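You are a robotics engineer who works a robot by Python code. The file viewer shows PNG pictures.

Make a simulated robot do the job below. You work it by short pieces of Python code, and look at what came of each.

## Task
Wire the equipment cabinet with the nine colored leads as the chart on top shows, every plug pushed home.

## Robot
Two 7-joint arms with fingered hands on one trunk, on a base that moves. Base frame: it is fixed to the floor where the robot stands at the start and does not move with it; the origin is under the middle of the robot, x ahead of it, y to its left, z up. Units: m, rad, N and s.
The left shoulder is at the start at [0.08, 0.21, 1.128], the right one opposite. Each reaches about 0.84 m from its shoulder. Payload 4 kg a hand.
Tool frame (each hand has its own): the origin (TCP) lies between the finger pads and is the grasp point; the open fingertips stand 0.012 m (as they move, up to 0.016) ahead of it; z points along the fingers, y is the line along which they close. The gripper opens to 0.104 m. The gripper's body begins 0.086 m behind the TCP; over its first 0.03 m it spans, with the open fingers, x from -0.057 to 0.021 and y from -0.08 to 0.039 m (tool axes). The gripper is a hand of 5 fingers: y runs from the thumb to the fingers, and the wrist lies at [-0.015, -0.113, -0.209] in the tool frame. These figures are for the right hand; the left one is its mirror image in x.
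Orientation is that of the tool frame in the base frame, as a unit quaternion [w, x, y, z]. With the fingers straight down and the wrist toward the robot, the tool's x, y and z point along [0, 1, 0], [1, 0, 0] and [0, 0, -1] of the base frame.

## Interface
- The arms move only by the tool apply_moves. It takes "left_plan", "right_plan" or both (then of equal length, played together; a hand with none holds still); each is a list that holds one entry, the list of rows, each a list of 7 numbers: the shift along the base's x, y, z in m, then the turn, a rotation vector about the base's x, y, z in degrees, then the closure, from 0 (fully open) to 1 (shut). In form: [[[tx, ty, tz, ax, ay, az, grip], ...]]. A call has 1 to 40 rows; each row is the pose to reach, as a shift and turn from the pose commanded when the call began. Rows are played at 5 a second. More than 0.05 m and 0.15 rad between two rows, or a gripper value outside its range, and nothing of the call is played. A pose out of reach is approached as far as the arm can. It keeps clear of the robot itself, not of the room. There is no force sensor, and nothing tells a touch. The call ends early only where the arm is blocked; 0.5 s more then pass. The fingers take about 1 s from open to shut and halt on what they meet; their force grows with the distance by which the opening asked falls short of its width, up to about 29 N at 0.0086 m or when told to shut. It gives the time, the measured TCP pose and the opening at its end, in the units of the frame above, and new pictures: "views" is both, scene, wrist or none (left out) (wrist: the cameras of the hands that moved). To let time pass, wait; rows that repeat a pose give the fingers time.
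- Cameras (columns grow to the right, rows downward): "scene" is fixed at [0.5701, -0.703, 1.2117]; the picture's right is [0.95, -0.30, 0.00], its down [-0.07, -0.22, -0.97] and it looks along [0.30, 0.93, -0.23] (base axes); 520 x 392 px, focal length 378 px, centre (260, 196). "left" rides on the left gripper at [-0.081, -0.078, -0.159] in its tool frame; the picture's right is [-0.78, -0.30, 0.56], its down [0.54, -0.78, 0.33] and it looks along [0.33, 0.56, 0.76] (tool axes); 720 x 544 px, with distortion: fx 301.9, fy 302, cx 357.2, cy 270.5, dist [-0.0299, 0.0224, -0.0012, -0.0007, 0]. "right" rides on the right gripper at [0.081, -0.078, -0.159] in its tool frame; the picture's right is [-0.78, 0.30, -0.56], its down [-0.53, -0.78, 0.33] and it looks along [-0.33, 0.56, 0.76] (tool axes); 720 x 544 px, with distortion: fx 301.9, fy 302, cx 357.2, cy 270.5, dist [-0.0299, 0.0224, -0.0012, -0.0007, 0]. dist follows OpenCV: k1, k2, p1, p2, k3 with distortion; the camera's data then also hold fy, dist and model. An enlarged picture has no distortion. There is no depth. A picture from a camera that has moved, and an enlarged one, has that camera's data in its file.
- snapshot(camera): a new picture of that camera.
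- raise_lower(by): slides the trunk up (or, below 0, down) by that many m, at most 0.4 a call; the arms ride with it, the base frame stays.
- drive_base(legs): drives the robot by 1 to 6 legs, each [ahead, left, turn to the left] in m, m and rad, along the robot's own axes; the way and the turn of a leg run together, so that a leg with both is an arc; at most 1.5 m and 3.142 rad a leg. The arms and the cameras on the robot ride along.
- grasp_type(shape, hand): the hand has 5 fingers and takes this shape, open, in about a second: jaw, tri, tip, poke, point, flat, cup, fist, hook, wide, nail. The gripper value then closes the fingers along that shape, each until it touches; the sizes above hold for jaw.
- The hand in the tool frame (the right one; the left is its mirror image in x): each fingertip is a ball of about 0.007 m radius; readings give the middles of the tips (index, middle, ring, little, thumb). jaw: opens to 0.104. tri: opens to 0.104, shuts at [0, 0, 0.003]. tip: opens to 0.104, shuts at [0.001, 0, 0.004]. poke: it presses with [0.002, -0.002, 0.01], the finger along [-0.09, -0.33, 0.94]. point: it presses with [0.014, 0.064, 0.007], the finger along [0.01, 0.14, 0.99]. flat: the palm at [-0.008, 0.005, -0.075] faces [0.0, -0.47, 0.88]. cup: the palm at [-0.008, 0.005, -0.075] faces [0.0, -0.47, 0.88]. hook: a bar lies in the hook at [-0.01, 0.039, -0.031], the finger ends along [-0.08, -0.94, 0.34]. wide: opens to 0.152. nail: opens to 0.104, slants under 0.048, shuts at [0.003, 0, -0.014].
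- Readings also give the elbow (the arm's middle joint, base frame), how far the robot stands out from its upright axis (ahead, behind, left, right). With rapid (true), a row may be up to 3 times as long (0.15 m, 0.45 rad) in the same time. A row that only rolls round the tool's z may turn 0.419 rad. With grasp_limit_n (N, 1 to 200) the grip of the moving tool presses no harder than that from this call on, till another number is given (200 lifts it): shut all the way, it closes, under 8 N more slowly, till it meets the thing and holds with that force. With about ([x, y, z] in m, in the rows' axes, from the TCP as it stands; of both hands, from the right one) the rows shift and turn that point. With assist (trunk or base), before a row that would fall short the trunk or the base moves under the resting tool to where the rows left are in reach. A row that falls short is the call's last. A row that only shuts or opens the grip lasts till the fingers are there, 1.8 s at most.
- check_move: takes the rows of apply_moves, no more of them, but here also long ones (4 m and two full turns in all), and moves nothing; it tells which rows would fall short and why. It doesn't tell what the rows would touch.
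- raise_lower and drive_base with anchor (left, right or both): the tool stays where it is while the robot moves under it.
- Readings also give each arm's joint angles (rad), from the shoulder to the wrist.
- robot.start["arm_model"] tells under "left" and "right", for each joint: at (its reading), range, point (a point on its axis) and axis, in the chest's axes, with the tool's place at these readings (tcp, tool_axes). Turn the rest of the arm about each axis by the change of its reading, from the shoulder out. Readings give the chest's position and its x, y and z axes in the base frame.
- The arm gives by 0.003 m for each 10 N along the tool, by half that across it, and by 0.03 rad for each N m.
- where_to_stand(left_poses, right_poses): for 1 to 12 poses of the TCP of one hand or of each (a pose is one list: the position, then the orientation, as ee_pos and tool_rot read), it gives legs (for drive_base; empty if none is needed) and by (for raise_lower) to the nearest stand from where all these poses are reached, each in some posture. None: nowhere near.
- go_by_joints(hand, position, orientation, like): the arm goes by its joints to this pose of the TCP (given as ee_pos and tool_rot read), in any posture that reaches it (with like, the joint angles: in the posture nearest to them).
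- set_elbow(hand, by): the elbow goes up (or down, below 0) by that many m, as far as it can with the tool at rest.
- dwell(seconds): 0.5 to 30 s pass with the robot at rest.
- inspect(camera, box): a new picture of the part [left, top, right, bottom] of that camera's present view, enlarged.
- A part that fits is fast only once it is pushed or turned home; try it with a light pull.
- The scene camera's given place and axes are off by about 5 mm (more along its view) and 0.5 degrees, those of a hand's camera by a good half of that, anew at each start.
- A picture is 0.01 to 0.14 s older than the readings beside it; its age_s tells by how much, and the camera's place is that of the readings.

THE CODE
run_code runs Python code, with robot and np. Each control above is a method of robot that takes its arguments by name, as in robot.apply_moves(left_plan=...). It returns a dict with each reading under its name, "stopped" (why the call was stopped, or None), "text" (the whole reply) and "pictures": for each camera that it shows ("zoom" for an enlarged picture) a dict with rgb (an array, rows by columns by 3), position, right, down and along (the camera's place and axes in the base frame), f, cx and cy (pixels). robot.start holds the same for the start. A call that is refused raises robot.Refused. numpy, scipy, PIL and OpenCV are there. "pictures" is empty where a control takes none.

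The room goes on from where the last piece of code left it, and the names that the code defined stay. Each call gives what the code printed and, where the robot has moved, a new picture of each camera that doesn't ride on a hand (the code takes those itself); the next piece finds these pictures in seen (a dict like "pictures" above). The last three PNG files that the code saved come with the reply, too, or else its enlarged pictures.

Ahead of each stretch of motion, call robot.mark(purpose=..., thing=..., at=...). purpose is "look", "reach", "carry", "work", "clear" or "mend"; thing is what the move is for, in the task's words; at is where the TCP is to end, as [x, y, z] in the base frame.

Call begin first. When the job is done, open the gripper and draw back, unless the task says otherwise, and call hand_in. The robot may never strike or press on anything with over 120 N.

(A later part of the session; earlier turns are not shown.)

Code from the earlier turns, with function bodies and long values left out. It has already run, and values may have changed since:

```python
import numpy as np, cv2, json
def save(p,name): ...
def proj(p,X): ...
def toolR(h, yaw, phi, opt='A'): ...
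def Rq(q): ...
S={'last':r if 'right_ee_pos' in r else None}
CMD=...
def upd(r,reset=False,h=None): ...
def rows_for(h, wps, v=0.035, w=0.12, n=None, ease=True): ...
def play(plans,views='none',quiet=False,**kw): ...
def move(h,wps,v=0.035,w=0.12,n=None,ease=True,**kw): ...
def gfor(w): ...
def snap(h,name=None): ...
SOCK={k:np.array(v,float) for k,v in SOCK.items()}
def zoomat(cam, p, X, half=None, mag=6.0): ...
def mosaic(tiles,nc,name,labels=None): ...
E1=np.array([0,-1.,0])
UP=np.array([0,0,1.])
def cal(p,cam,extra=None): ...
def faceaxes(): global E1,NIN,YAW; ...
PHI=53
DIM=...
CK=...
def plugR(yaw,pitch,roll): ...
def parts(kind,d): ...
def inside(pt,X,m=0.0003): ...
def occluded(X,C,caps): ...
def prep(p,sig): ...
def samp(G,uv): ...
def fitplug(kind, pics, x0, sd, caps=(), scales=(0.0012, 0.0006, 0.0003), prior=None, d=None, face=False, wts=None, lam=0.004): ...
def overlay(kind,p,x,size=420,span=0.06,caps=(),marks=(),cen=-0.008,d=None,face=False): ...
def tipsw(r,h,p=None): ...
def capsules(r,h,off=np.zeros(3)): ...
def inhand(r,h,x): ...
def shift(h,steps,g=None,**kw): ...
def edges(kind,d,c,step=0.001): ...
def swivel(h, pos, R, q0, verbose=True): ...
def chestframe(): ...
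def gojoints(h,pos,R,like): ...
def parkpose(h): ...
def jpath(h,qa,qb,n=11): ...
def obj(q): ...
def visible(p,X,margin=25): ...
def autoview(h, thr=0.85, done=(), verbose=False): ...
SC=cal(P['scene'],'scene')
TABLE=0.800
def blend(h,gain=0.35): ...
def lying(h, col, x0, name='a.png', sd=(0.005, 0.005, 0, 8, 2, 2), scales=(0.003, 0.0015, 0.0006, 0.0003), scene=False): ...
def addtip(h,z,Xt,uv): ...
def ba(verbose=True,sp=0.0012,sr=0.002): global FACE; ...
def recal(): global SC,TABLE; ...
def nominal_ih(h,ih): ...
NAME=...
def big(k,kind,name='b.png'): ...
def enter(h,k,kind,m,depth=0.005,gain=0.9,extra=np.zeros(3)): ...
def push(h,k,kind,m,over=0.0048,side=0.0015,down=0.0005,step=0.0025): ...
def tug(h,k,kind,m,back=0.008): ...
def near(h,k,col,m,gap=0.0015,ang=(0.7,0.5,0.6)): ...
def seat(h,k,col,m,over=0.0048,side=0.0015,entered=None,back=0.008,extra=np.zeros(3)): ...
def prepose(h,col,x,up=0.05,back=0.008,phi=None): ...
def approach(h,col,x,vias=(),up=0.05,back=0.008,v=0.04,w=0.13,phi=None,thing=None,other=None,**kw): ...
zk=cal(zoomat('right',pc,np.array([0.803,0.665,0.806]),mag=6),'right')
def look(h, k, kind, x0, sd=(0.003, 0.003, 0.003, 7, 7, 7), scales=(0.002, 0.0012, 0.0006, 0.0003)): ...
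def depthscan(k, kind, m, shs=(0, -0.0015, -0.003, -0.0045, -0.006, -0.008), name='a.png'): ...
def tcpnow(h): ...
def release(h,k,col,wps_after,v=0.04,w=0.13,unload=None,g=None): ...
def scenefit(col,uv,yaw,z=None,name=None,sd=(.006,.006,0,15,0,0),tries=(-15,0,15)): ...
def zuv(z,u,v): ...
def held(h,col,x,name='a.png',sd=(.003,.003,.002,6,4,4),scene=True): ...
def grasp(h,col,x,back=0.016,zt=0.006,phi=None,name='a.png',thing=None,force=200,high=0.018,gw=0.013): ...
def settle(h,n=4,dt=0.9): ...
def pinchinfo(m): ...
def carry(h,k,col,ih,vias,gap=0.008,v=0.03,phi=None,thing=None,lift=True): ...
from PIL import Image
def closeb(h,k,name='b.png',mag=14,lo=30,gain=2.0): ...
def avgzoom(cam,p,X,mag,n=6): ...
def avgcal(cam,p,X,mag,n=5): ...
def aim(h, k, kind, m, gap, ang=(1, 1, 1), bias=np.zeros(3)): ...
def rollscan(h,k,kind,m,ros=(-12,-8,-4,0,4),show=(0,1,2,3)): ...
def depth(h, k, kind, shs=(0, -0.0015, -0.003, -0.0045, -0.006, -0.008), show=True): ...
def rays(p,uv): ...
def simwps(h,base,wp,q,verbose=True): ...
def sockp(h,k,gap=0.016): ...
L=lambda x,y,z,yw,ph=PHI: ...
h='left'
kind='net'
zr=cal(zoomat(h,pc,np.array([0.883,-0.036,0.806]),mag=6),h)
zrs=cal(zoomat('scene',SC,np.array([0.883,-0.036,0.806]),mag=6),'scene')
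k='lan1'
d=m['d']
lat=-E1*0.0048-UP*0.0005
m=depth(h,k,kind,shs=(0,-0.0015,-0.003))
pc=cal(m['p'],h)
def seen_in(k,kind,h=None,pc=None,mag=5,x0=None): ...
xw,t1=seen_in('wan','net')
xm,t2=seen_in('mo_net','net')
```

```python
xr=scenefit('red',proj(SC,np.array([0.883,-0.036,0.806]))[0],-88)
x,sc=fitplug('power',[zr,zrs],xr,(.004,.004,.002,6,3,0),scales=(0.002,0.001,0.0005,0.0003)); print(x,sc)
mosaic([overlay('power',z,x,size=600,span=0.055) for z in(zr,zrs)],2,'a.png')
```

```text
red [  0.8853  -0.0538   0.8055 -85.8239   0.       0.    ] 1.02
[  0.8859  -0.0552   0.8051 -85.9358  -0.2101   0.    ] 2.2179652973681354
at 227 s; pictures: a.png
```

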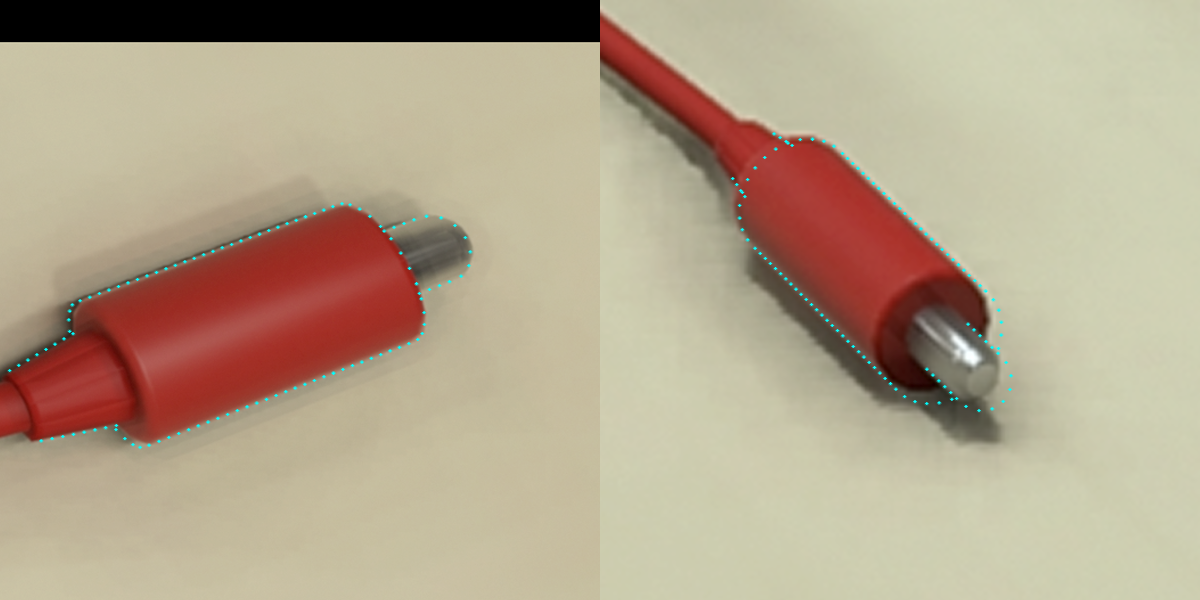

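```python
from scipy.spatial import ConvexHull
if '_edges1' not in globals(): _edges1=edges
def hull_rev(prof,c,step):
    a=np.arange(40)*2*np.pi/40; X=np.vstack([np.stack([np.full(40,x),r*np.cos(a),r*np.sin(a)],1) for x,r in prof])
    v=X.mean(0)-c; v/=np.linalg.norm(v); e1=np.cross(v,[0.3,0.5,0.8]); e1/=np.linalg.norm(e1); e2=np.cross(v,e1); D=X-c; uv=np.stack([D@e1,D@e2],1)/(D@v)[:,None]
    V=X[ConvexHull(uv).vertices]; V=np.vstack([V,V[:1]]); s=np.r_[0,np.cumsum(np.linalg.norm(np.diff(V,axis=0),axis=1))]; n=int(s[-1]/step); t=(np.arange(n)+.5)*s[-1]/n
    f=lambda t:np.stack([np.interp(t%s[-1],s,V[:,i]) for i in range(3)],1); T=f(t+0.0002)-f(t-0.0002); return f(t),T/np.linalg.norm(T,axis=1)[:,None]
def edges(kind,d,c,step=0.001):
    if kind in('net','usb'): return _edges1(kind,d,c,step)
    R=d['W']/2; e=d.get('e',0.001); r=d['w']/2; L=d['L']
    profs=[[(-L,R-e),(-L+0.3*e,R-0.3*e),(-L+e,R),(-e,R),(-0.3*e,R-0.3*e),(0,R-e)],[(-0.002,r),(d['l']-d['c'],r),(d['l'],r-d['t'])],[(-L-0.009,0.0028),(-L+0.001,0.0041)]]
    Ps,Ts,Ws,Is=[],[],[],[]
    for i,pf in enumerate(profs):
        P_,T_=hull_rev(pf,c,step*(0.7 if i==1 else 1)); k=np.ones(len(P_),bool)
        if i==1: k=P_[:,0]>0
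        if i==2: k=(P_[:,0]<-L)&(P_[:,0]>-L-0.0085)
        Ps.append(P_[k]); Ts.append(T_[k]); Ws.append(np.full(k.sum(),(1,1,0.6)[i])); Is.append(np.full(k.sum(),i))
    Pp,T,W,I=np.vstack(Ps),np.vstack(Ts),np.concatenate(Ws),np.concatenate(Is); pts=parts(kind,d)
    v=c-Pp; v/=np.linalg.norm(v,axis=1)[:,None]; ts=np.arange(0,0.04,0.0008); Xr=Pp[:,None]+ts[None,:,None]*v[:,None]; keep=np.ones(len(Pp),bool)
    for i,pt in enumerate(pts): keep&=~(inside(pt,Xr).any(1)&(I!=i))
    keep&=~(inside(pts[0],Pp[:,None]-ts[None,:,None]*v[:,None]).any(1)&(I==2))
    keep&=~(inside(pts[2],Pp[:,None]-ts[None,:,None]*v[:,None]).any(1)&(I==0))
    return Pp[keep],T[keep],W[keep],I[keep]
DIM['power'].update(c=0.002,t=0.001,e=0.001); DIM['audio'].update(c=0.002,t=0.0008,e=0.001)
def fitround(kind,data,keys,d0,n=2):
    d=dict(d0)
    for it in range(n):
        xs=[fitplug(kind,p_,x,sd,c_,scales=(0.0005,0.00025),d=d)[0] for p_,x,c_,sd in data]
        G=[[prep(p,max(0.7,0.0002*p['f']/((x[:3]-p['position'])@p['along']))) for p in dd[0]] for dd,x in zip(data,xs)]
        def score(dd,dx=0):
            s=0
            for (p_,_,c_,_),x,Gs in zip(data,xs,G):
                R=plugR(*x[3:])
                for p,(gx,gy) in zip(p_,Gs):
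                    Pp,T,W,I=edges(kind,dd,R.T@(p['position']-x[:3]),0.0005); Xw=Pp@R.T+x[:3]; k=~occluded(Xw,p['position'],c_); uv=proj(p,Xw); t=proj(p,Xw+1e-4*T@R.T)-uv; n_=np.stack([-t[:,1],t[:,0]],1)/np.linalg.norm(t,axis=1)[:,None]
                    g=np.linalg.norm(samp(gx,uv)*n_[:,:1]+samp(gy,uv)*n_[:,1:],axis=1)
                    for i in(0,1): kk=k&(I==i); s+=np.sqrt(g+1)[kk].mean() if kk.any() else 0
            return s
        for key in keys:
            vals=d[key]+np.arange(-5,6)*0.0002; vals=vals[vals>0.0001]; sc=[score(dict(d,**{key:float(v)})) for v in vals]; d[key]=round(float(vals[np.argmax(sc)]),5)
        d['H']=d['W']; d['h']=d['w']; data=[(a,x,c_,sd) for (a,_,c_,sd),x in zip(data,xs)]; print(d)
    return d,xs
xa=np.r_[0.8859,-0.0552,0.8055,-86,0,0]
data=[([zr],xa,(),(.003,.003,0,4,0,0)),([zrs],xr,(),(.003,.003,0,4,0,0))]
try:
    xk=fitplug('power',[zk],np.r_[0.803,0.679,0.8055,92,0,0],(.005,.005,0,8,0,0),scales=(0.003,0.0015,0.0006))[0]; data.append(([zk],xk,(),(.003,.003,0,4,0,0)))
except Exception as e: print(e)
dp,xs=fitround('power',data,['W','L','e','w','l','c','t'],DIM['power'],n=3)
mosaic([overlay('power',dd[0][0],x,size=600,span=0.055,d=dp) for dd,x in zip(data,xs)],2,'a.png'); print(xs)
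```

```text
{'L': 0.0284, 'W': 0.0118, 'H': 0.0118, 'l': 0.0091, 'w': 0.0045, 'h': 0.0045, 'c': 0.001, 't': 0.0012, 'e': 0.0008}
{'L': 0.0284, 'W': 0.0118, 'H': 0.0118, 'l': 0.0091, 'w': 0.0041, 'h': 0.0041, 'c': 0.001, 't': 0.001, 'e': 0.0008}
{'L': 0.0284, 'W': 0.0118, 'H': 0.0118, 'l': 0.0091, 'w': 0.0039, 'h': 0.0039, 'c': 0.001, 't': 0.001, 'e': 0.0008}
[array([  0.8859,  -0.0555,   0.8055, -85.8956,   0.    ,   0.    ]), array([  0.8851,  -0.0547,   0.8055, -87.076 ,   0.    ,   0.    ]), array([ 0.8008,  0.6783,  0.8055, 93.1002,  0.    ,  0.    ])]
at 227 s; pictures: a.png
```

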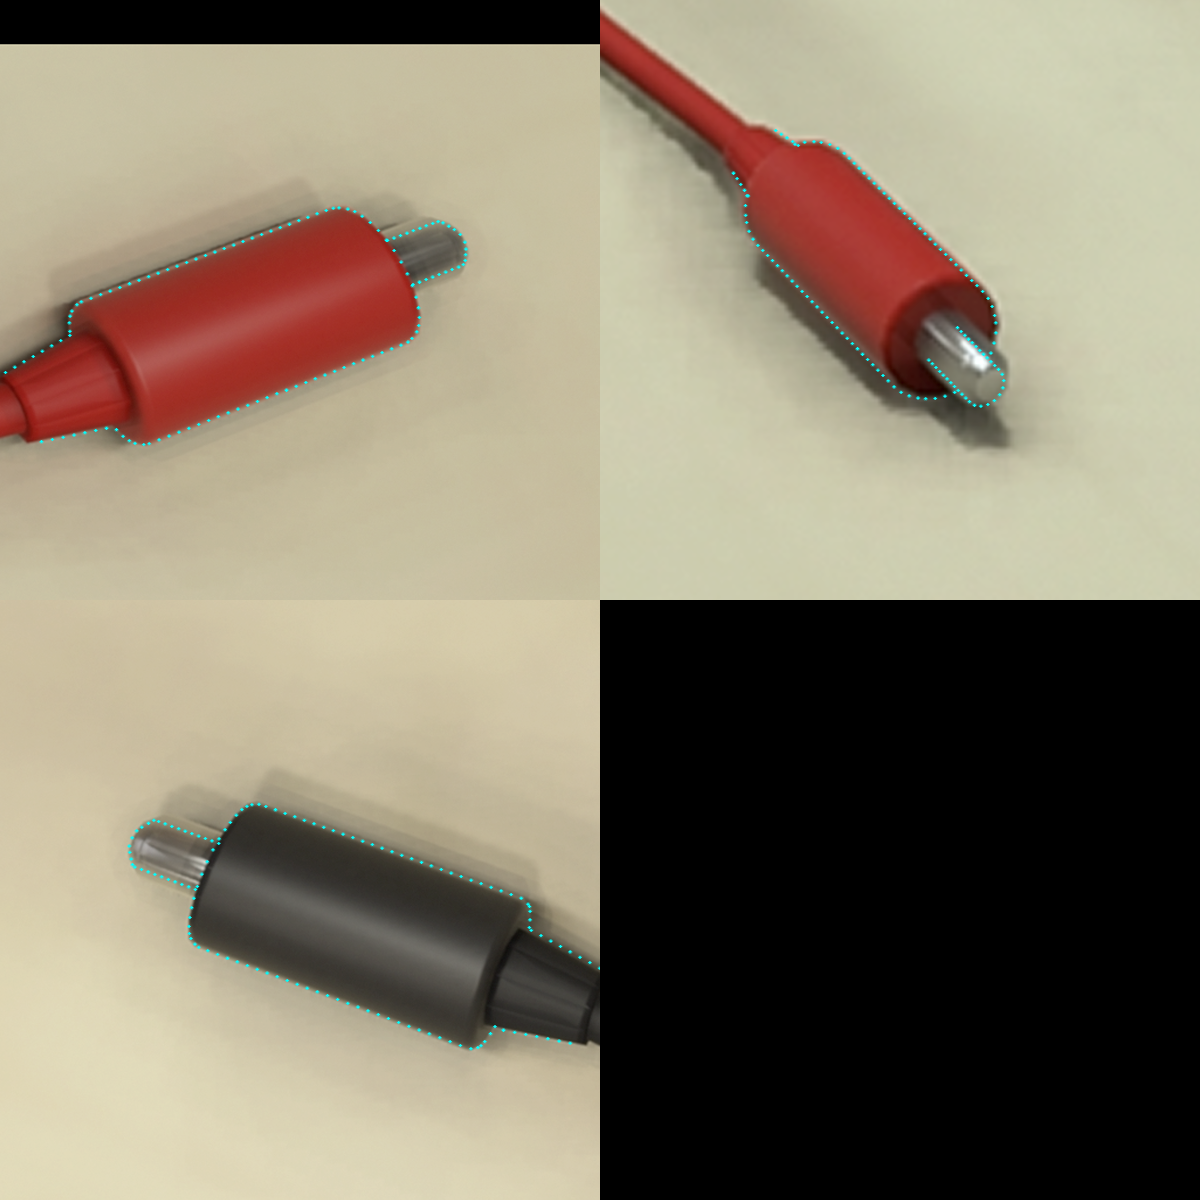

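```python
DIM['power'].update(L=0.0282,W=0.0119,H=0.0119,l=0.0093,w=0.0054,h=0.0054,c=0.002,t=0.001,e=0.0008)
xr=np.r_[0.8853,-0.0545,0.8055,-86.3,0,0]
r=release(h,k,'blue',[(np.array([0.93,0.32,1.04]),toolR(h,-14,PHI))],unload=NIN*0.0015)
col='red'; kind='power'
x1=approach(h,col,xr,vias=[((0.875,0.12,1.0),toolR(h,-52,PHI)),((0.87,-0.01,0.90),toolR(h,-80,PHI))],up=0.03,back=0.003)
```

```text
left t 230.2 stopped None pos [0.9278 0.3208 1.0399] pos-cmd mm [-2.2  0.8 -0.1] rot deg [ 0.23 -0.01  0.28] w 0.0278
   tips [-0.0007, 0.022, 0.0036] [-0.0002, -0.0233, 0.0021] q [-0.731, 1.752, 1.386, 2.065, -1.447, -0.829, 0.407] elbow [0.6207, -0.0221, 1.1785] chest [0.3548, 0.0785, 1.1304]
   > left joints allow a turn about the tool's z of: [1.745, -1.92]
left t 233.2 stopped None pos [ 0.8733 -0.0347  0.8332] pos-cmd mm [ 2.2  1.7 -2.3] rot deg [ 0.11 -0.07  0.43] w 0.0234
   tips [0.0004, 0.0203, 0.0041] [-0.0003, -0.0208, 0.0029] q [-1.234, 1.201, 1.85, 1.873, -0.288, -1.03, -0.386] elbow [0.4743, -0.0318, 1.0227] chest [0.3539, 0.0768, 1.1283]
   > left joints allow a turn about the tool's z of: [3.84, -0.698]
red lying [  0.8851  -0.0538   0.8054 -85.617   -0.5954   0.    ] fit 1.20 moved [-0.2  0.7  0. ]
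at 233 s; pictures: scene, a.png
```

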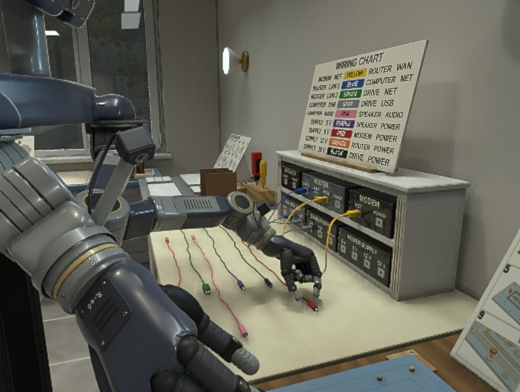

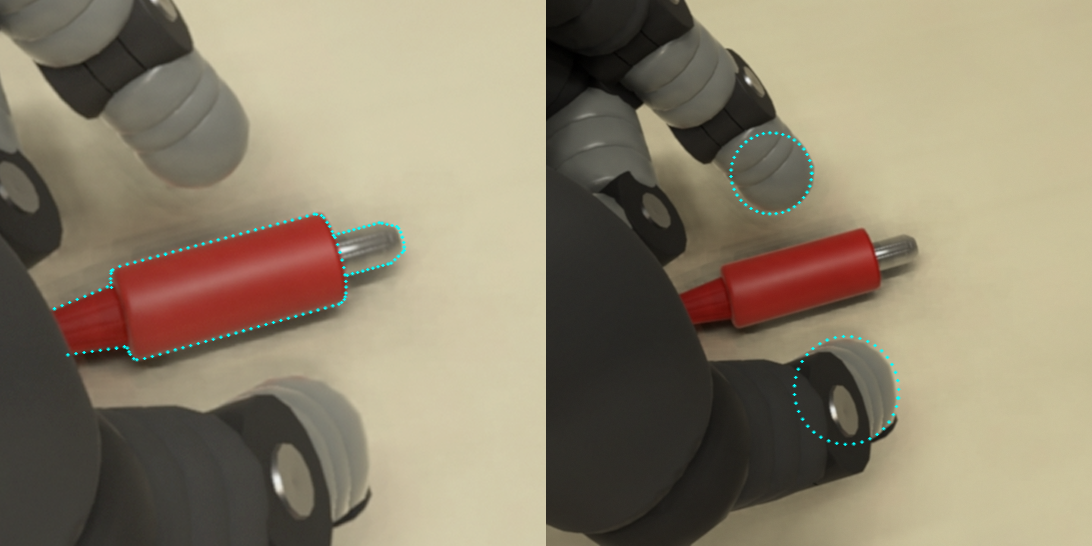

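```python
IH=grasp(h,col,x1,back=0.017,zt=0.006,high=0.012,force=12)
print([t.round(4) for t in tipsw(S['last'],h)])
z=zoomat('scene',SC,x1[:3]+[0,0.012,0.004],mag=12); Image.fromarray(cv2.resize(z['rgb'],(1040,784),interpolation=cv2.INTER_CUBIC)).save('b.png')
```

```text
left t 235.8 stopped None pos [ 0.8846 -0.0362  0.8105] pos-cmd mm [ 0.9 -1.1  2.7] rot deg [-0.38 -0.06  0.33] w 0.0154
   tips [-0.001, 0.0095, 0.003] [-0.0023, -0.0123, 0.0016] q [-1.201, 1.147, 1.874, 1.796, -0.225, -0.988, -0.391] elbow [0.486, -0.0254, 1.0133] chest [0.3535, 0.0769, 1.1283]
   > left joints allow a turn about the tool's z of: [3.665, -3.316]
held [  0.8855  -0.0547   0.8026 -85.7864  -1.7872   0.    ] fit 1.11 in hand [-0.0099  0.0011  0.0172] pinch in plug axes [-15.8  -2.6   6.3]
[array([ 0.8926, -0.0383,  0.8084]), array([ 0.8709, -0.0403,  0.8104])]
at 236 s; pictures: scene, a.png, b.png
```

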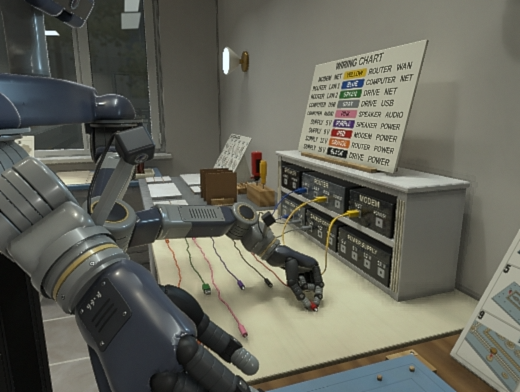

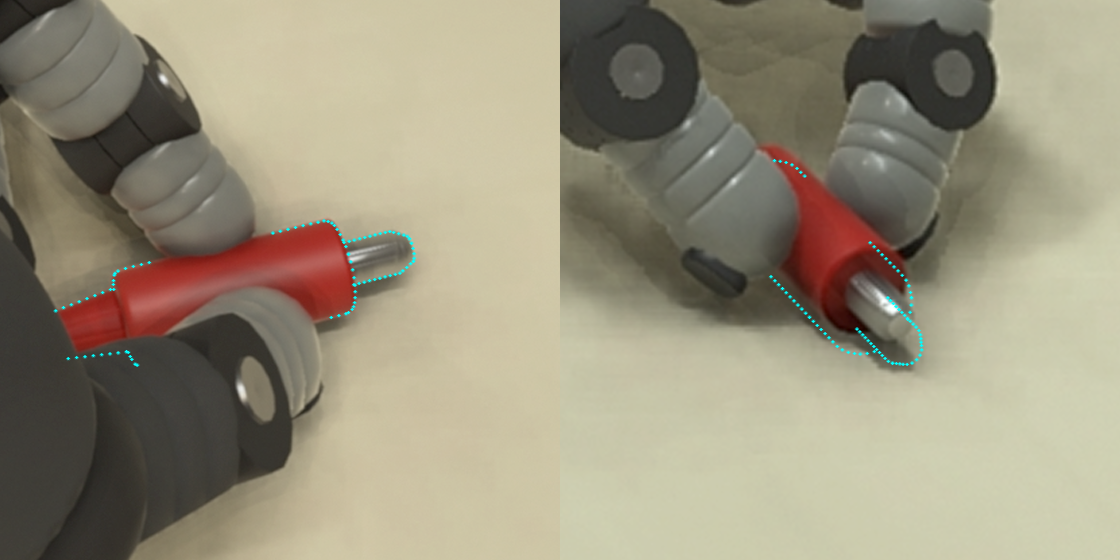

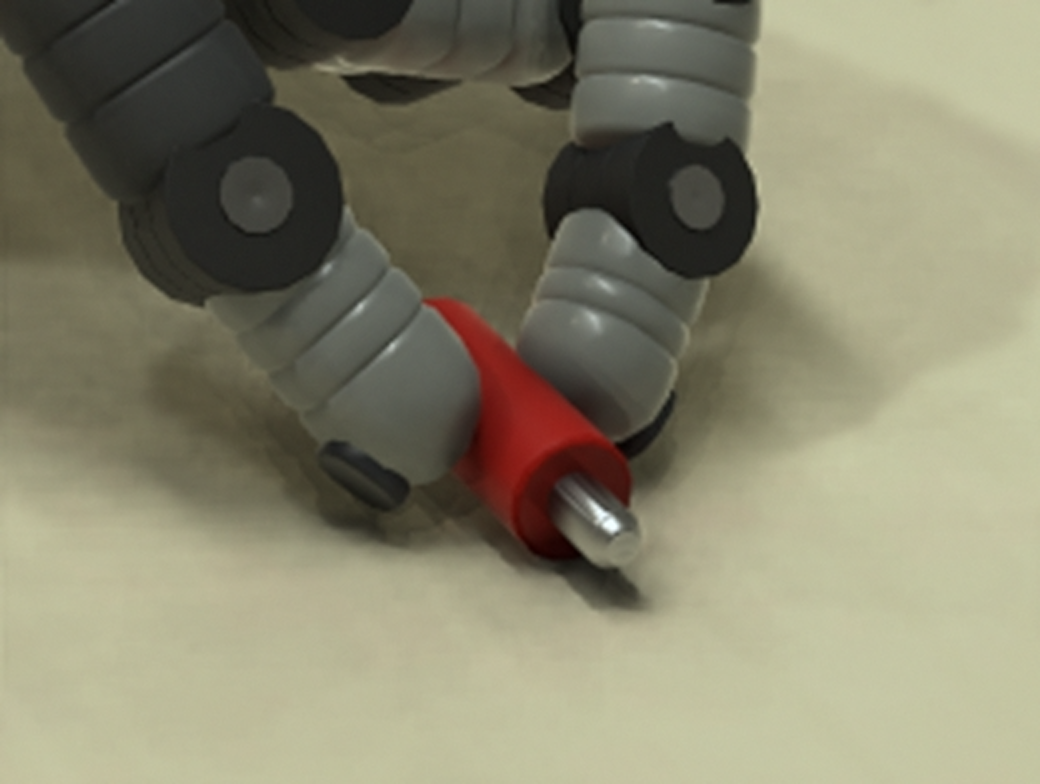

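```python
def held2(h,col,x0,name='a.png',sd=(.003,.003,.003,5,6,0)):
    # fit the held plug in the scene picture and the hand picture (hand camera may be shifted)
    kind=CK[col]; p,_=settle(h); r=S['last']; C=x0[:3]-0.012*plugR(*x0[3:])[:,0]
    z=cal(zoomat(h,cal(p,h),C,mag=4),h); zs=cal(zoomat('scene',SC,C,mag=6),'scene'); caps=capsules(r,h)
    x,sc=fitplug(kind,[z,zs],x0,sd,caps,scales=(0.002,0.001,0.0005,0.0003)); mid=(caps[0][0]+caps[1][0])/2
    print('held',x,'fit %.2f'%sc,'pinch in plug axes',(plugR(*x[3:]).T@(mid-x[:3])*1e3).round(1))
    mosaic([overlay(kind,q,x,size=560,span=0.07,caps=caps) for q in(z,zs)],2,name); S['hx']=x; return inhand(r,h,x)
robot.mark(purpose='carry',thing='red lead plug to '+NAME['9v'],at=[float(a) for a in SOCK['9v']-NIN*0.03])
r=shift(h,[UP*0.003,UP*0.007,UP*0.013])
x0=x1.copy(); x0[2]+=0.010
IH=held2(h,col,x0)
z=zoomat('scene',SC,x0[:3]+[0,0.012,0.004],mag=12); Image.fromarray(cv2.resize(z['rgb'],(1040,784),interpolation=cv2.INTER_CUBIC)).save('b.png')
```

```text
left t 237.1 stopped None pos [ 0.8844 -0.0376  0.8199] pos-cmd mm [ 0.7 -2.5 -0.9] rot deg [-0.21  0.07  0.2 ] w 0.0043
   tips [-0.0014, 0.0074, 0.0032] [-0.0002, -0.0069, 0.0017] q [-1.203, 1.169, 1.855, 1.817, -0.26, -1.005, -0.379] elbow [0.4856, -0.0298, 1.0174] chest [0.354, 0.0768, 1.1283]
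   > left joints allow a turn about the tool's z of: [3.84, -3.316]
held [  0.8807  -0.0529   0.8137 -95.697   18.4838   0.    ] fit 1.47 pinch in plug axes [-11.3   1.4   9.2]
at 237 s; pictures: scene, a.png, b.png
```

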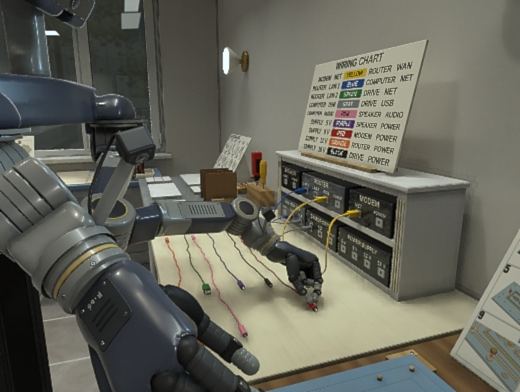

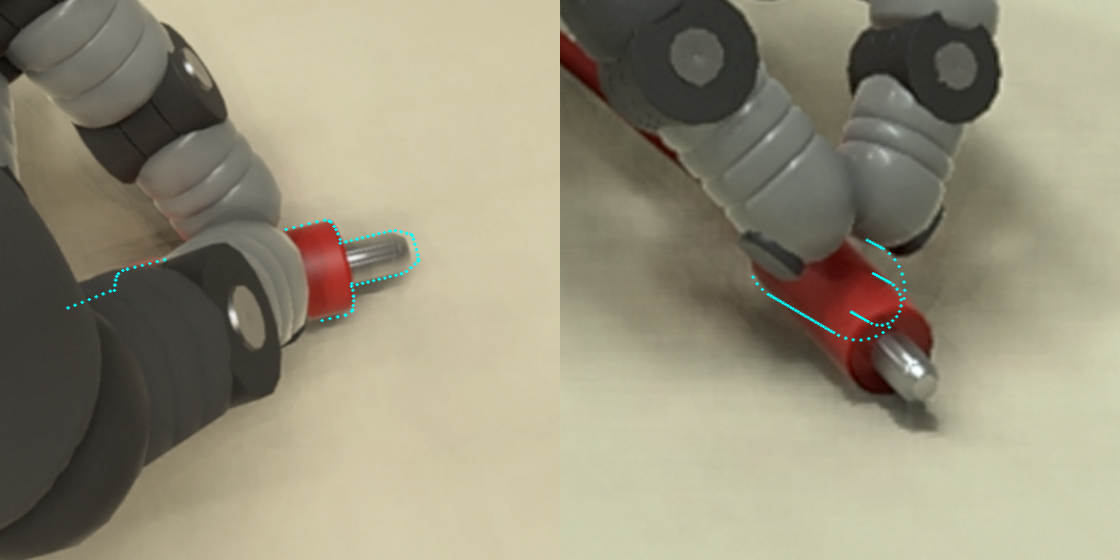

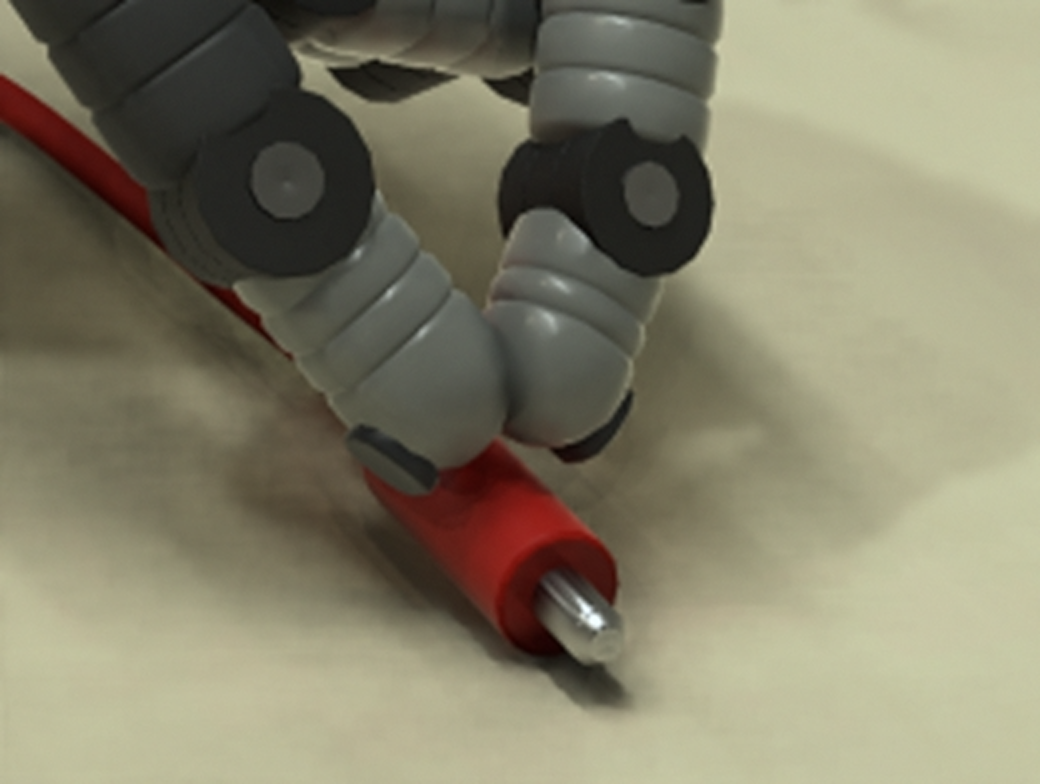

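```python
xr=scenefit('red',proj(SC,np.array([0.884,-0.042,0.8055]))[0],-86,tries=(0,))
robot.mark(purpose='mend',thing='red lead plug',at=[float(a) for a in xr[:3]-0.019*plugR(xr[3],0,0)[:,0]])
r=move(h,[(CMD[h]['p']+UP*0.012,toolR(h,xr[3],57),gfor(0.03))],v=0.008,w=0.05)
r=robot.grasp_type(shape='nail',hand=h); upd(r); CMD[h]['g']=0
NP={'left':np.array([-0.0025,0,-0.0145]),'right':np.array([0.0025,0,-0.0145])}
PN=62; a=plugR(xr[3],0,0)[:,0]; G=xr[:3]-0.019*a; Rg=toolR(h,xr[3],PN); g=gfor(0.023)
G1=G.copy(); G1[2]=TABLE+0.022; T1=G1-Rg@NP[h]
rows=[[0,0,0,0,0,0,gfor(0.04)]]+rows_for(h,[(T1,Rg,g)],n=3)
for r_ in rows[1:]: r_[6]=g
r=play({h:rows}); settle(h)
print([t.round(4) for t in tipsw(S['last'],h)], r[h+'_fingertips'])
z=zoomat('scene',SC,G+[0,0.015,0.015],mag=7); Image.fromarray(cv2.resize(z['rgb'],(1040,784),interpolation=cv2.INTER_CUBIC)).save('b.png')
p=snap(h); z=zoomat(h,cal(p,h),G,mag=3); save(z,'a.png')
```

```text
red [   0.8827   -0.0606    0.8054 -100.5125    0.        0.    ] 0.67
left t 239.0 stopped None pos [ 0.8826 -0.0367  0.8327] pos-cmd mm [-1.1 -1.6 -0.1] rot deg [-0.06  0.28  0.28] w 0.0297
   tips [-0.0002, 0.0207, 0.004] [0.0002, -0.0221, 0.0035] q [-1.065, 1.143, 1.712, 1.768, -0.312, -1.272, -0.525] elbow [0.5223, -0.0242, 1.0048] chest [0.3542, 0.0768, 1.1287]
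   > left joints allow a turn about the tool's z of: [3.316, -3.142]
left t 242.2 stopped None pos [ 0.8854 -0.0488  0.8072] pos-cmd mm [ 0.  -2.4 -0.3] rot deg [-0.03 -0.13  0.26] w 0.0244
   tips [-0.0026, 0.0182, -0.0137] [-0.0019, -0.0195, -0.0157] q [-1.114, 1.103, 1.71, 1.702, -0.354, -1.143, -0.492] elbow [0.5079, -0.0196, 0.9929] chest [0.3542, 0.0767, 1.1287]
   > left joints allow a turn about the tool's z of: [3.316, -2.967]
[array([ 0.9048, -0.047 ,  0.8211]), array([ 0.868 , -0.0387,  0.8224])] [[-0.0026, 0.0182, -0.0137], [0.0092, -0.0035, -0.0467], [0.0246, -0.0072, -0.0541], [0.0364, -0.0083, -0.062], [-0.0019, -0.0195, -0.0157]]
at 242 s; pictures: scene, b.png, a.png
```

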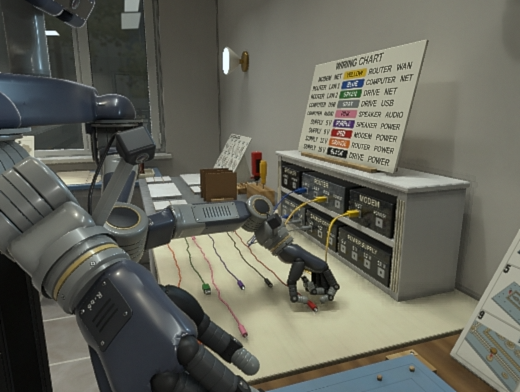

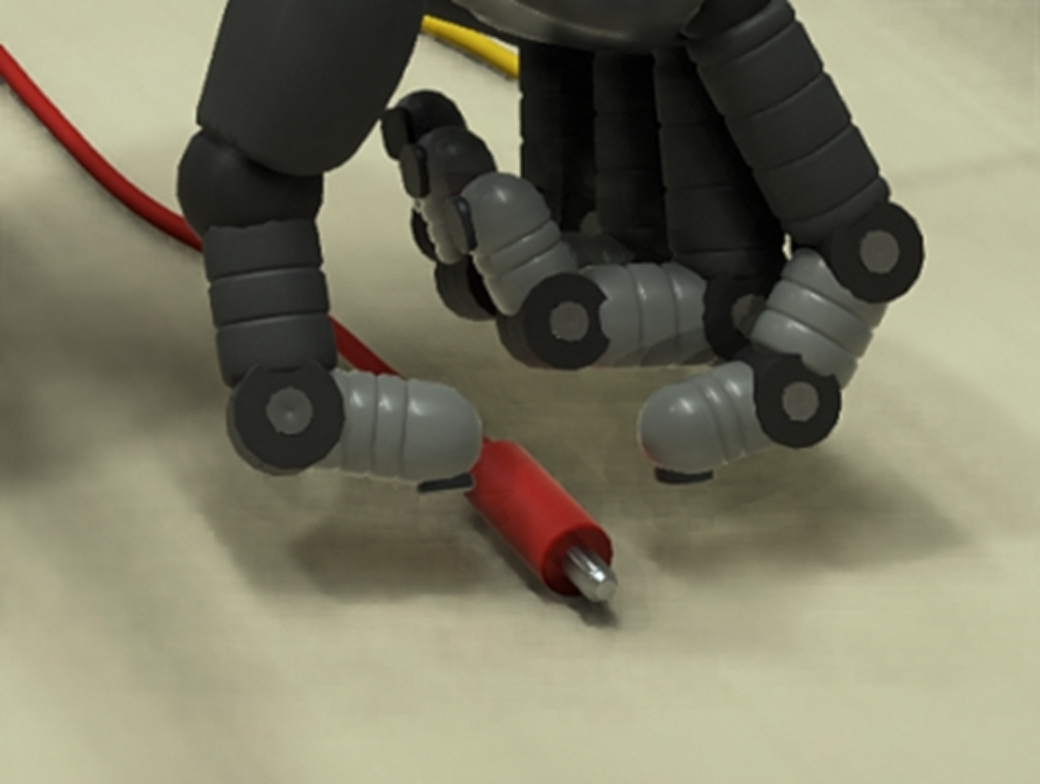

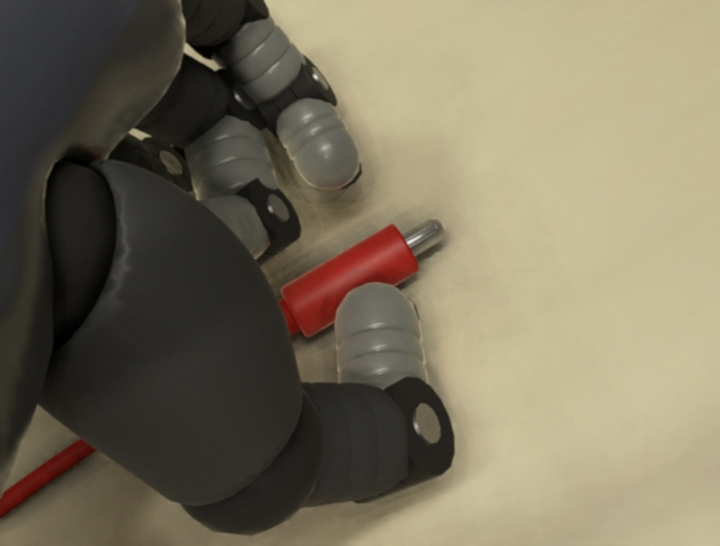

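```python
def capsules(r,h,off=np.zeros(3)):
    R=Rq(r[h+'_tool_rot']); T=np.array(r[h+'_ee_pos'])+off; f=np.array(r[h+'_fingertips']); i0,t0=f[0],f[4]
    if r[h+'_shape']=='nail': return [(T+R@i0,T+R@(i0+[0,0.028,-0.012]),0.0082),(T+R@t0,T+R@(t0+[0,-0.03,0.0]),0.0092),(T+R@(t0+[0,-0.026,0.0]),T+R@(t0+[0,-0.028,-0.04]),0.0105)]
    return [(T+R@i0,T+R@(i0+[0,0.018,-0.024]),0.0082),(T+R@t0,T+R@(t0+[0,-0.016,-0.026]),0.0095)]
x2=lying(h,col,np.r_[0.8853,-0.0542,0.8055,-86,0,0],sd=(.003,.003,0,5,1,0),name='c.png')
def ngrasp(h,col,x,back=0.019,zt=0.005,phi=None,force=5,high=0.012,gw=0.011,thing=None,mark=True):
    kind=CK[col]; a=plugR(x[3],0,0)[:,0]; G=x[:3]-back*a; G[2]=TABLE+zt; Rg=toolR(h,x[3],phi or PN); Tg=G-Rg@NP[h]; g=gfor(DIM[kind]['W']+gw)
    if mark: robot.mark(purpose='reach',thing=thing or col+' lead plug',at=[float(v) for v in Tg])
    rows=rows_for(h,[(Tg+[0,0,high],Rg,g),(Tg,Rg,g)],v=0.007); rows+=[rows[-1][:6]+[1.0]]
    return play({h:rows},grasp_limit_n=force)
r=ngrasp(h,col,x2,high=0.014,mark=False)
IH=held2(h,col,x2); print([t.round(4) for t in tipsw(S['last'],h)])
z=zoomat('scene',SC,x2[:3]+[0,0.012,0.004],mag=10); Image.fromarray(cv2.resize(z['rgb'],(1040,784),interpolation=cv2.INTER_CUBIC)).save('b.png')
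```

```text
red lying [  0.8852  -0.0529   0.8054 -87.8834  -0.2047   0.    ] fit 1.11 moved [-0.1  1.3  0. ]
left t 244.3 stopped None pos [ 0.884  -0.0391  0.7935] pos-cmd mm [-0.6 -0.6  3. ] rot deg [-0.07 -0.32  0.3 ] w 0.0134
   tips [-0.0034, 0.0117, -0.0138] [-0.0035, -0.0147, -0.0155] q [-1.225, 1.126, 1.81, 1.735, -0.417, -0.918, -0.323] elbow [0.4797, -0.022, 1.0044] chest [0.3548, 0.0781, 1.1288]
   > left joints allow a turn about the tool's z of: [3.665, -2.967]
held [  0.8841  -0.0541   0.8054 -90.5403   1.7427   0.    ] fit 1.83 pinch in plug axes [-18.6  -2.1   4.1]
[array([ 0.8955, -0.0352,  0.8082]), array([ 0.869 , -0.0356,  0.8097])]
at 244 s; pictures: scene, c.png, a.png, b.png
```

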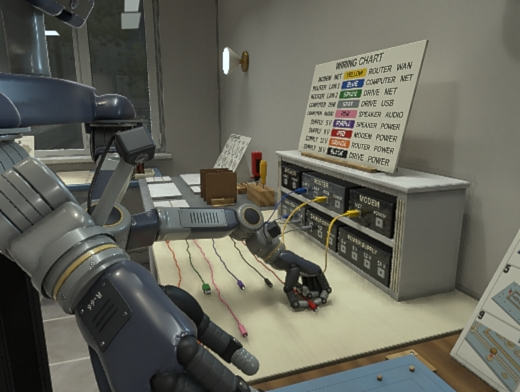

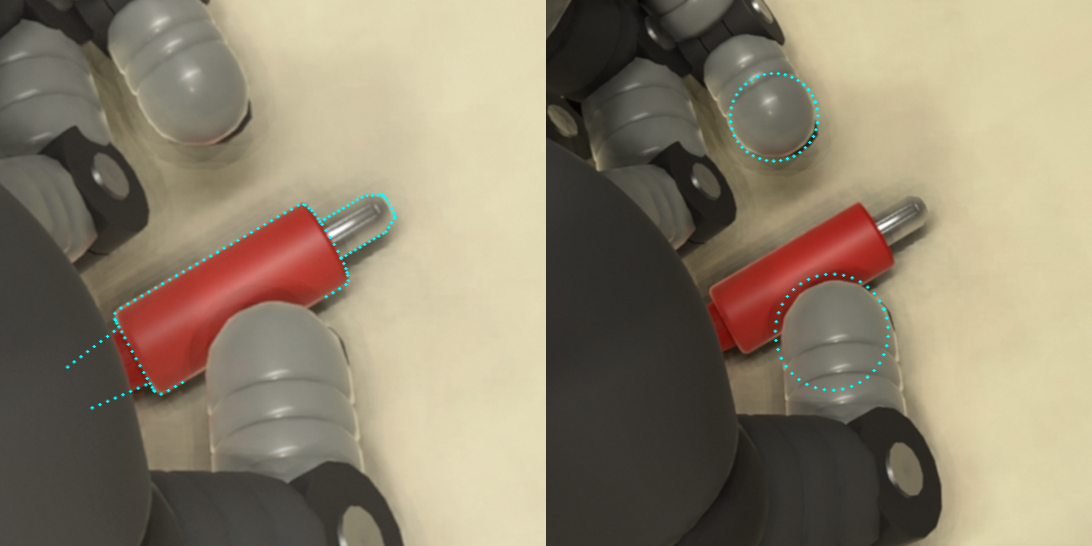

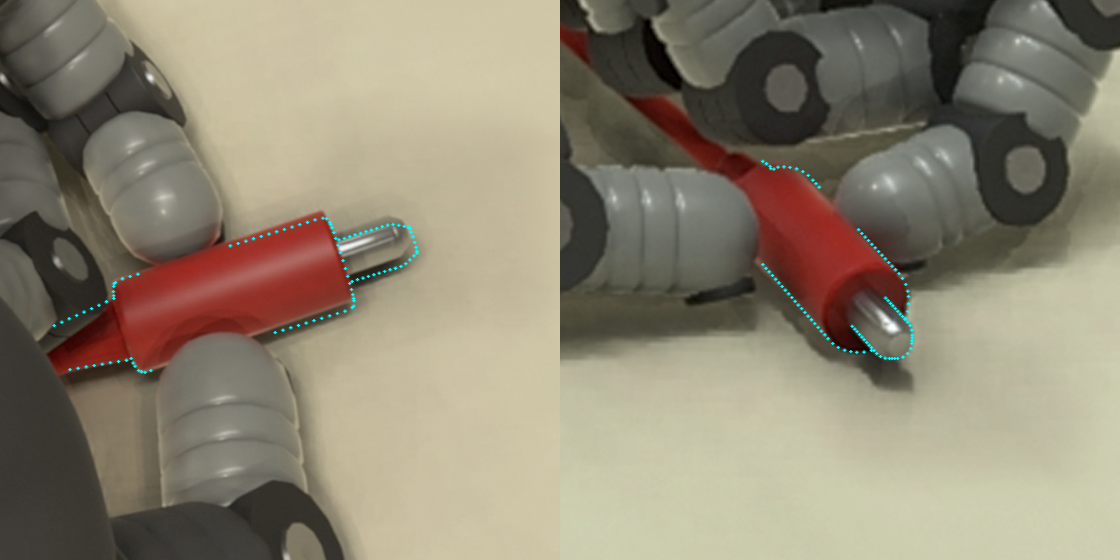

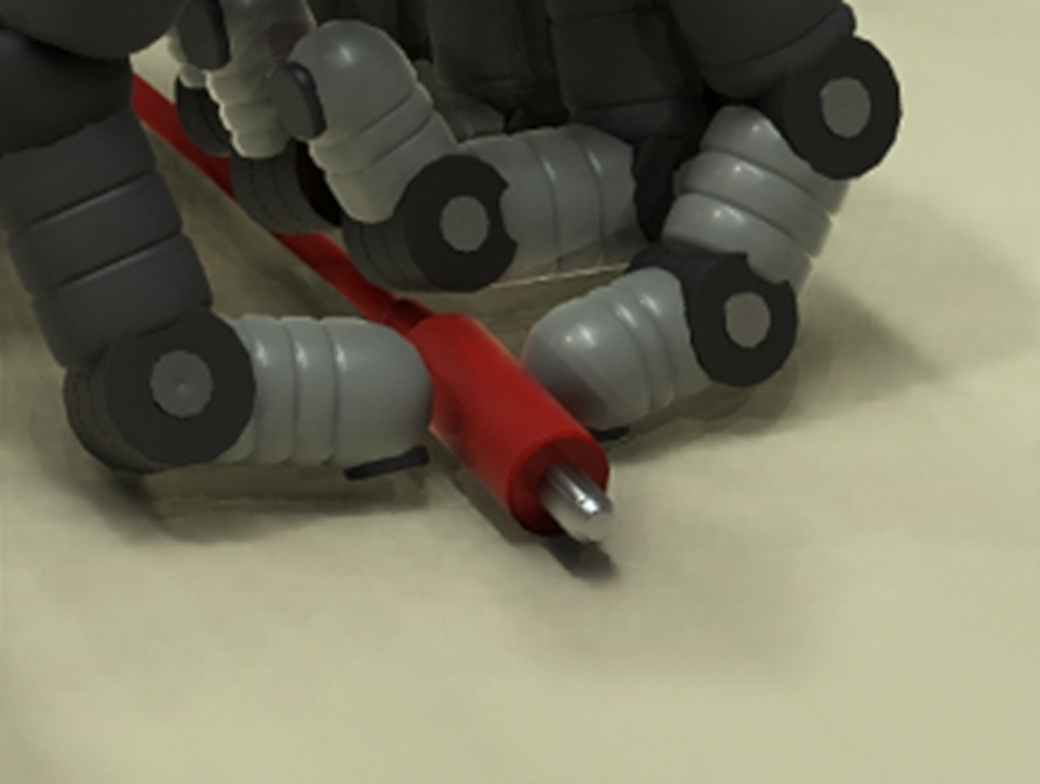

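```python
r=shift(h,[UP*0.004,UP*0.009,UP*0.016])
x0=S['hx'].copy(); x0[2]+=0.012
IH=held2(h,col,x0,sd=(.003,.003,.003,6,10,0)); print([t.round(4) for t in tipsw(S['last'],h)])
z=zoomat('scene',SC,x0[:3]+[0,0.012,0.004],mag=10); Image.fromarray(cv2.resize(z['rgb'],(1040,784),interpolation=cv2.INTER_CUBIC)).save('b.png')
```

```text
left t 245.4 stopped None pos [ 0.8835 -0.0406  0.8073] pos-cmd mm [-1.1 -2.1  0.8] rot deg [ 0.16 -0.08  0.24] w 0.0078
   tips [-0.0032, 0.0101, -0.0142] [-0.0034, -0.013, -0.0158] q [-1.225, 1.154, 1.785, 1.759, -0.457, -0.946, -0.309] elbow [0.4785, -0.0278, 1.0133] chest [0.3553, 0.0779, 1.1288]
   > left joints allow a turn about the tool's z of: [3.84, -2.967]
held [  0.8815  -0.0542   0.8182 -91.1994   0.8773   0.    ] fit 2.04 pinch in plug axes [-18.5  -0.6   3.7]
[array([ 0.8929, -0.0354,  0.8208]), array([ 0.8698, -0.0358,  0.8223])]
at 245 s; pictures: scene, a.png, b.png
```

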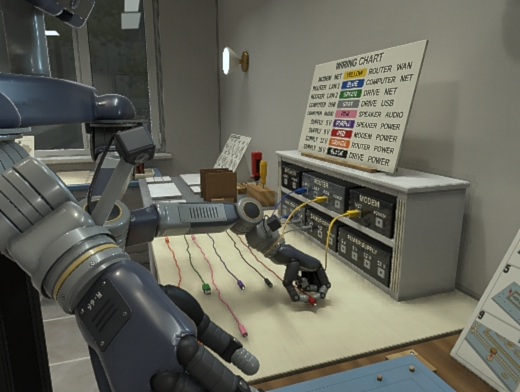

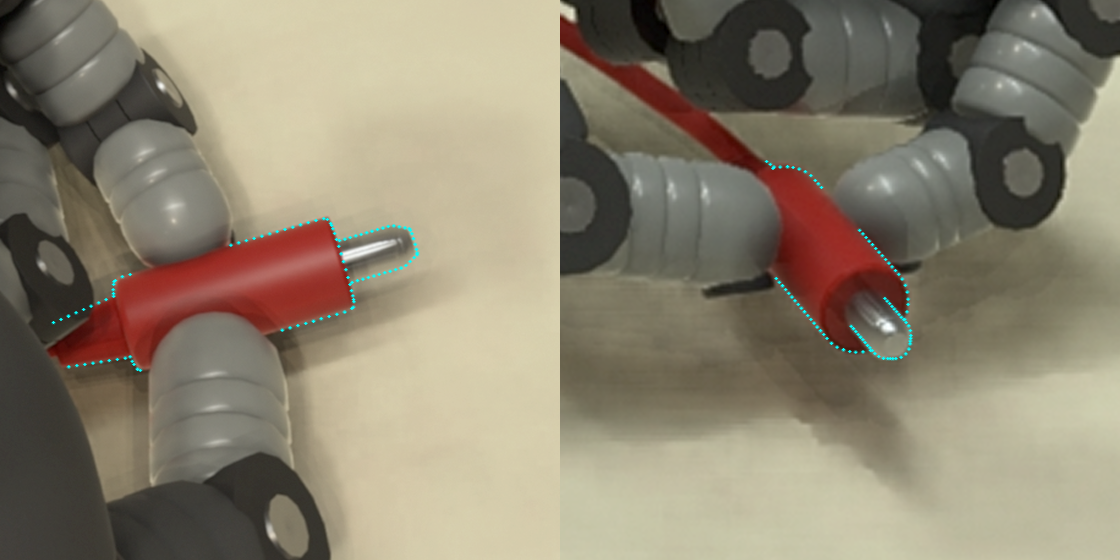

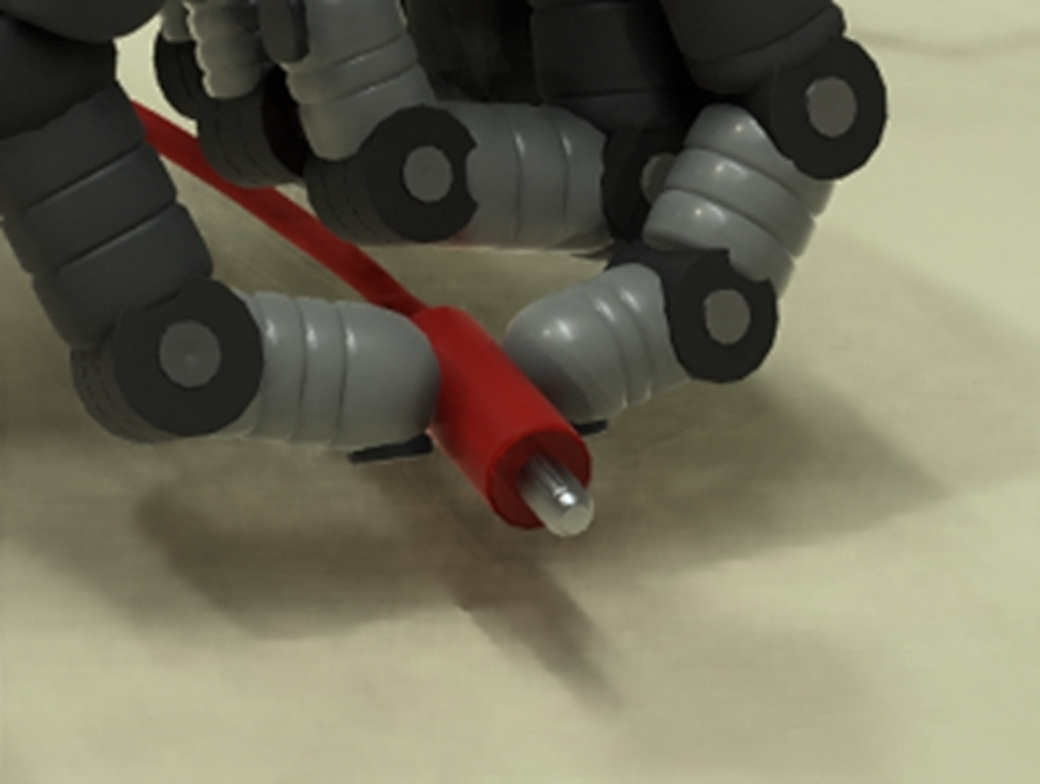

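```python
r=shift(h,[UP*0.001,UP*0.002,UP*0.003],grasp_limit_n=20)
x0=S['hx'].copy(); x0[2]+=0.003
IH=held2(h,col,x0,sd=(.003,.003,.003,6,10,0)); print([t.round(4) for t in tipsw(S['last'],h)])
z=zoomat('scene',SC,x0[:3]+[0,0.012,0.004],mag=10); Image.fromarray(cv2.resize(z['rgb'],(1040,784),interpolation=cv2.INTER_CUBIC)).save('b.png')
```

```text
left t 246.3 stopped None pos [ 0.8853 -0.0395  0.8105] pos-cmd mm [ 0.7 -1.   1. ] rot deg [ 0.16 -0.08  0.24] w 0.006
   tips [-0.0047, 0.0094, -0.0143] [-0.0034, -0.013, -0.0158] q [-1.223, 1.161, 1.778, 1.765, -0.466, -0.953, -0.309] elbow [0.4794, -0.0267, 1.0117] chest [0.3543, 0.0787, 1.1296]
   > left joints allow a turn about the tool's z of: [3.84, -2.967]
held [  0.8824  -0.054    0.8217 -90.2055   1.5082   0.    ] fit 2.07 pinch in plug axes [-18.   -0.7   4.4]
[array([ 0.8931, -0.0363,  0.8253]), array([ 0.8706, -0.0354,  0.826 ])]
at 246 s; pictures: scene, a.png, b.png
```

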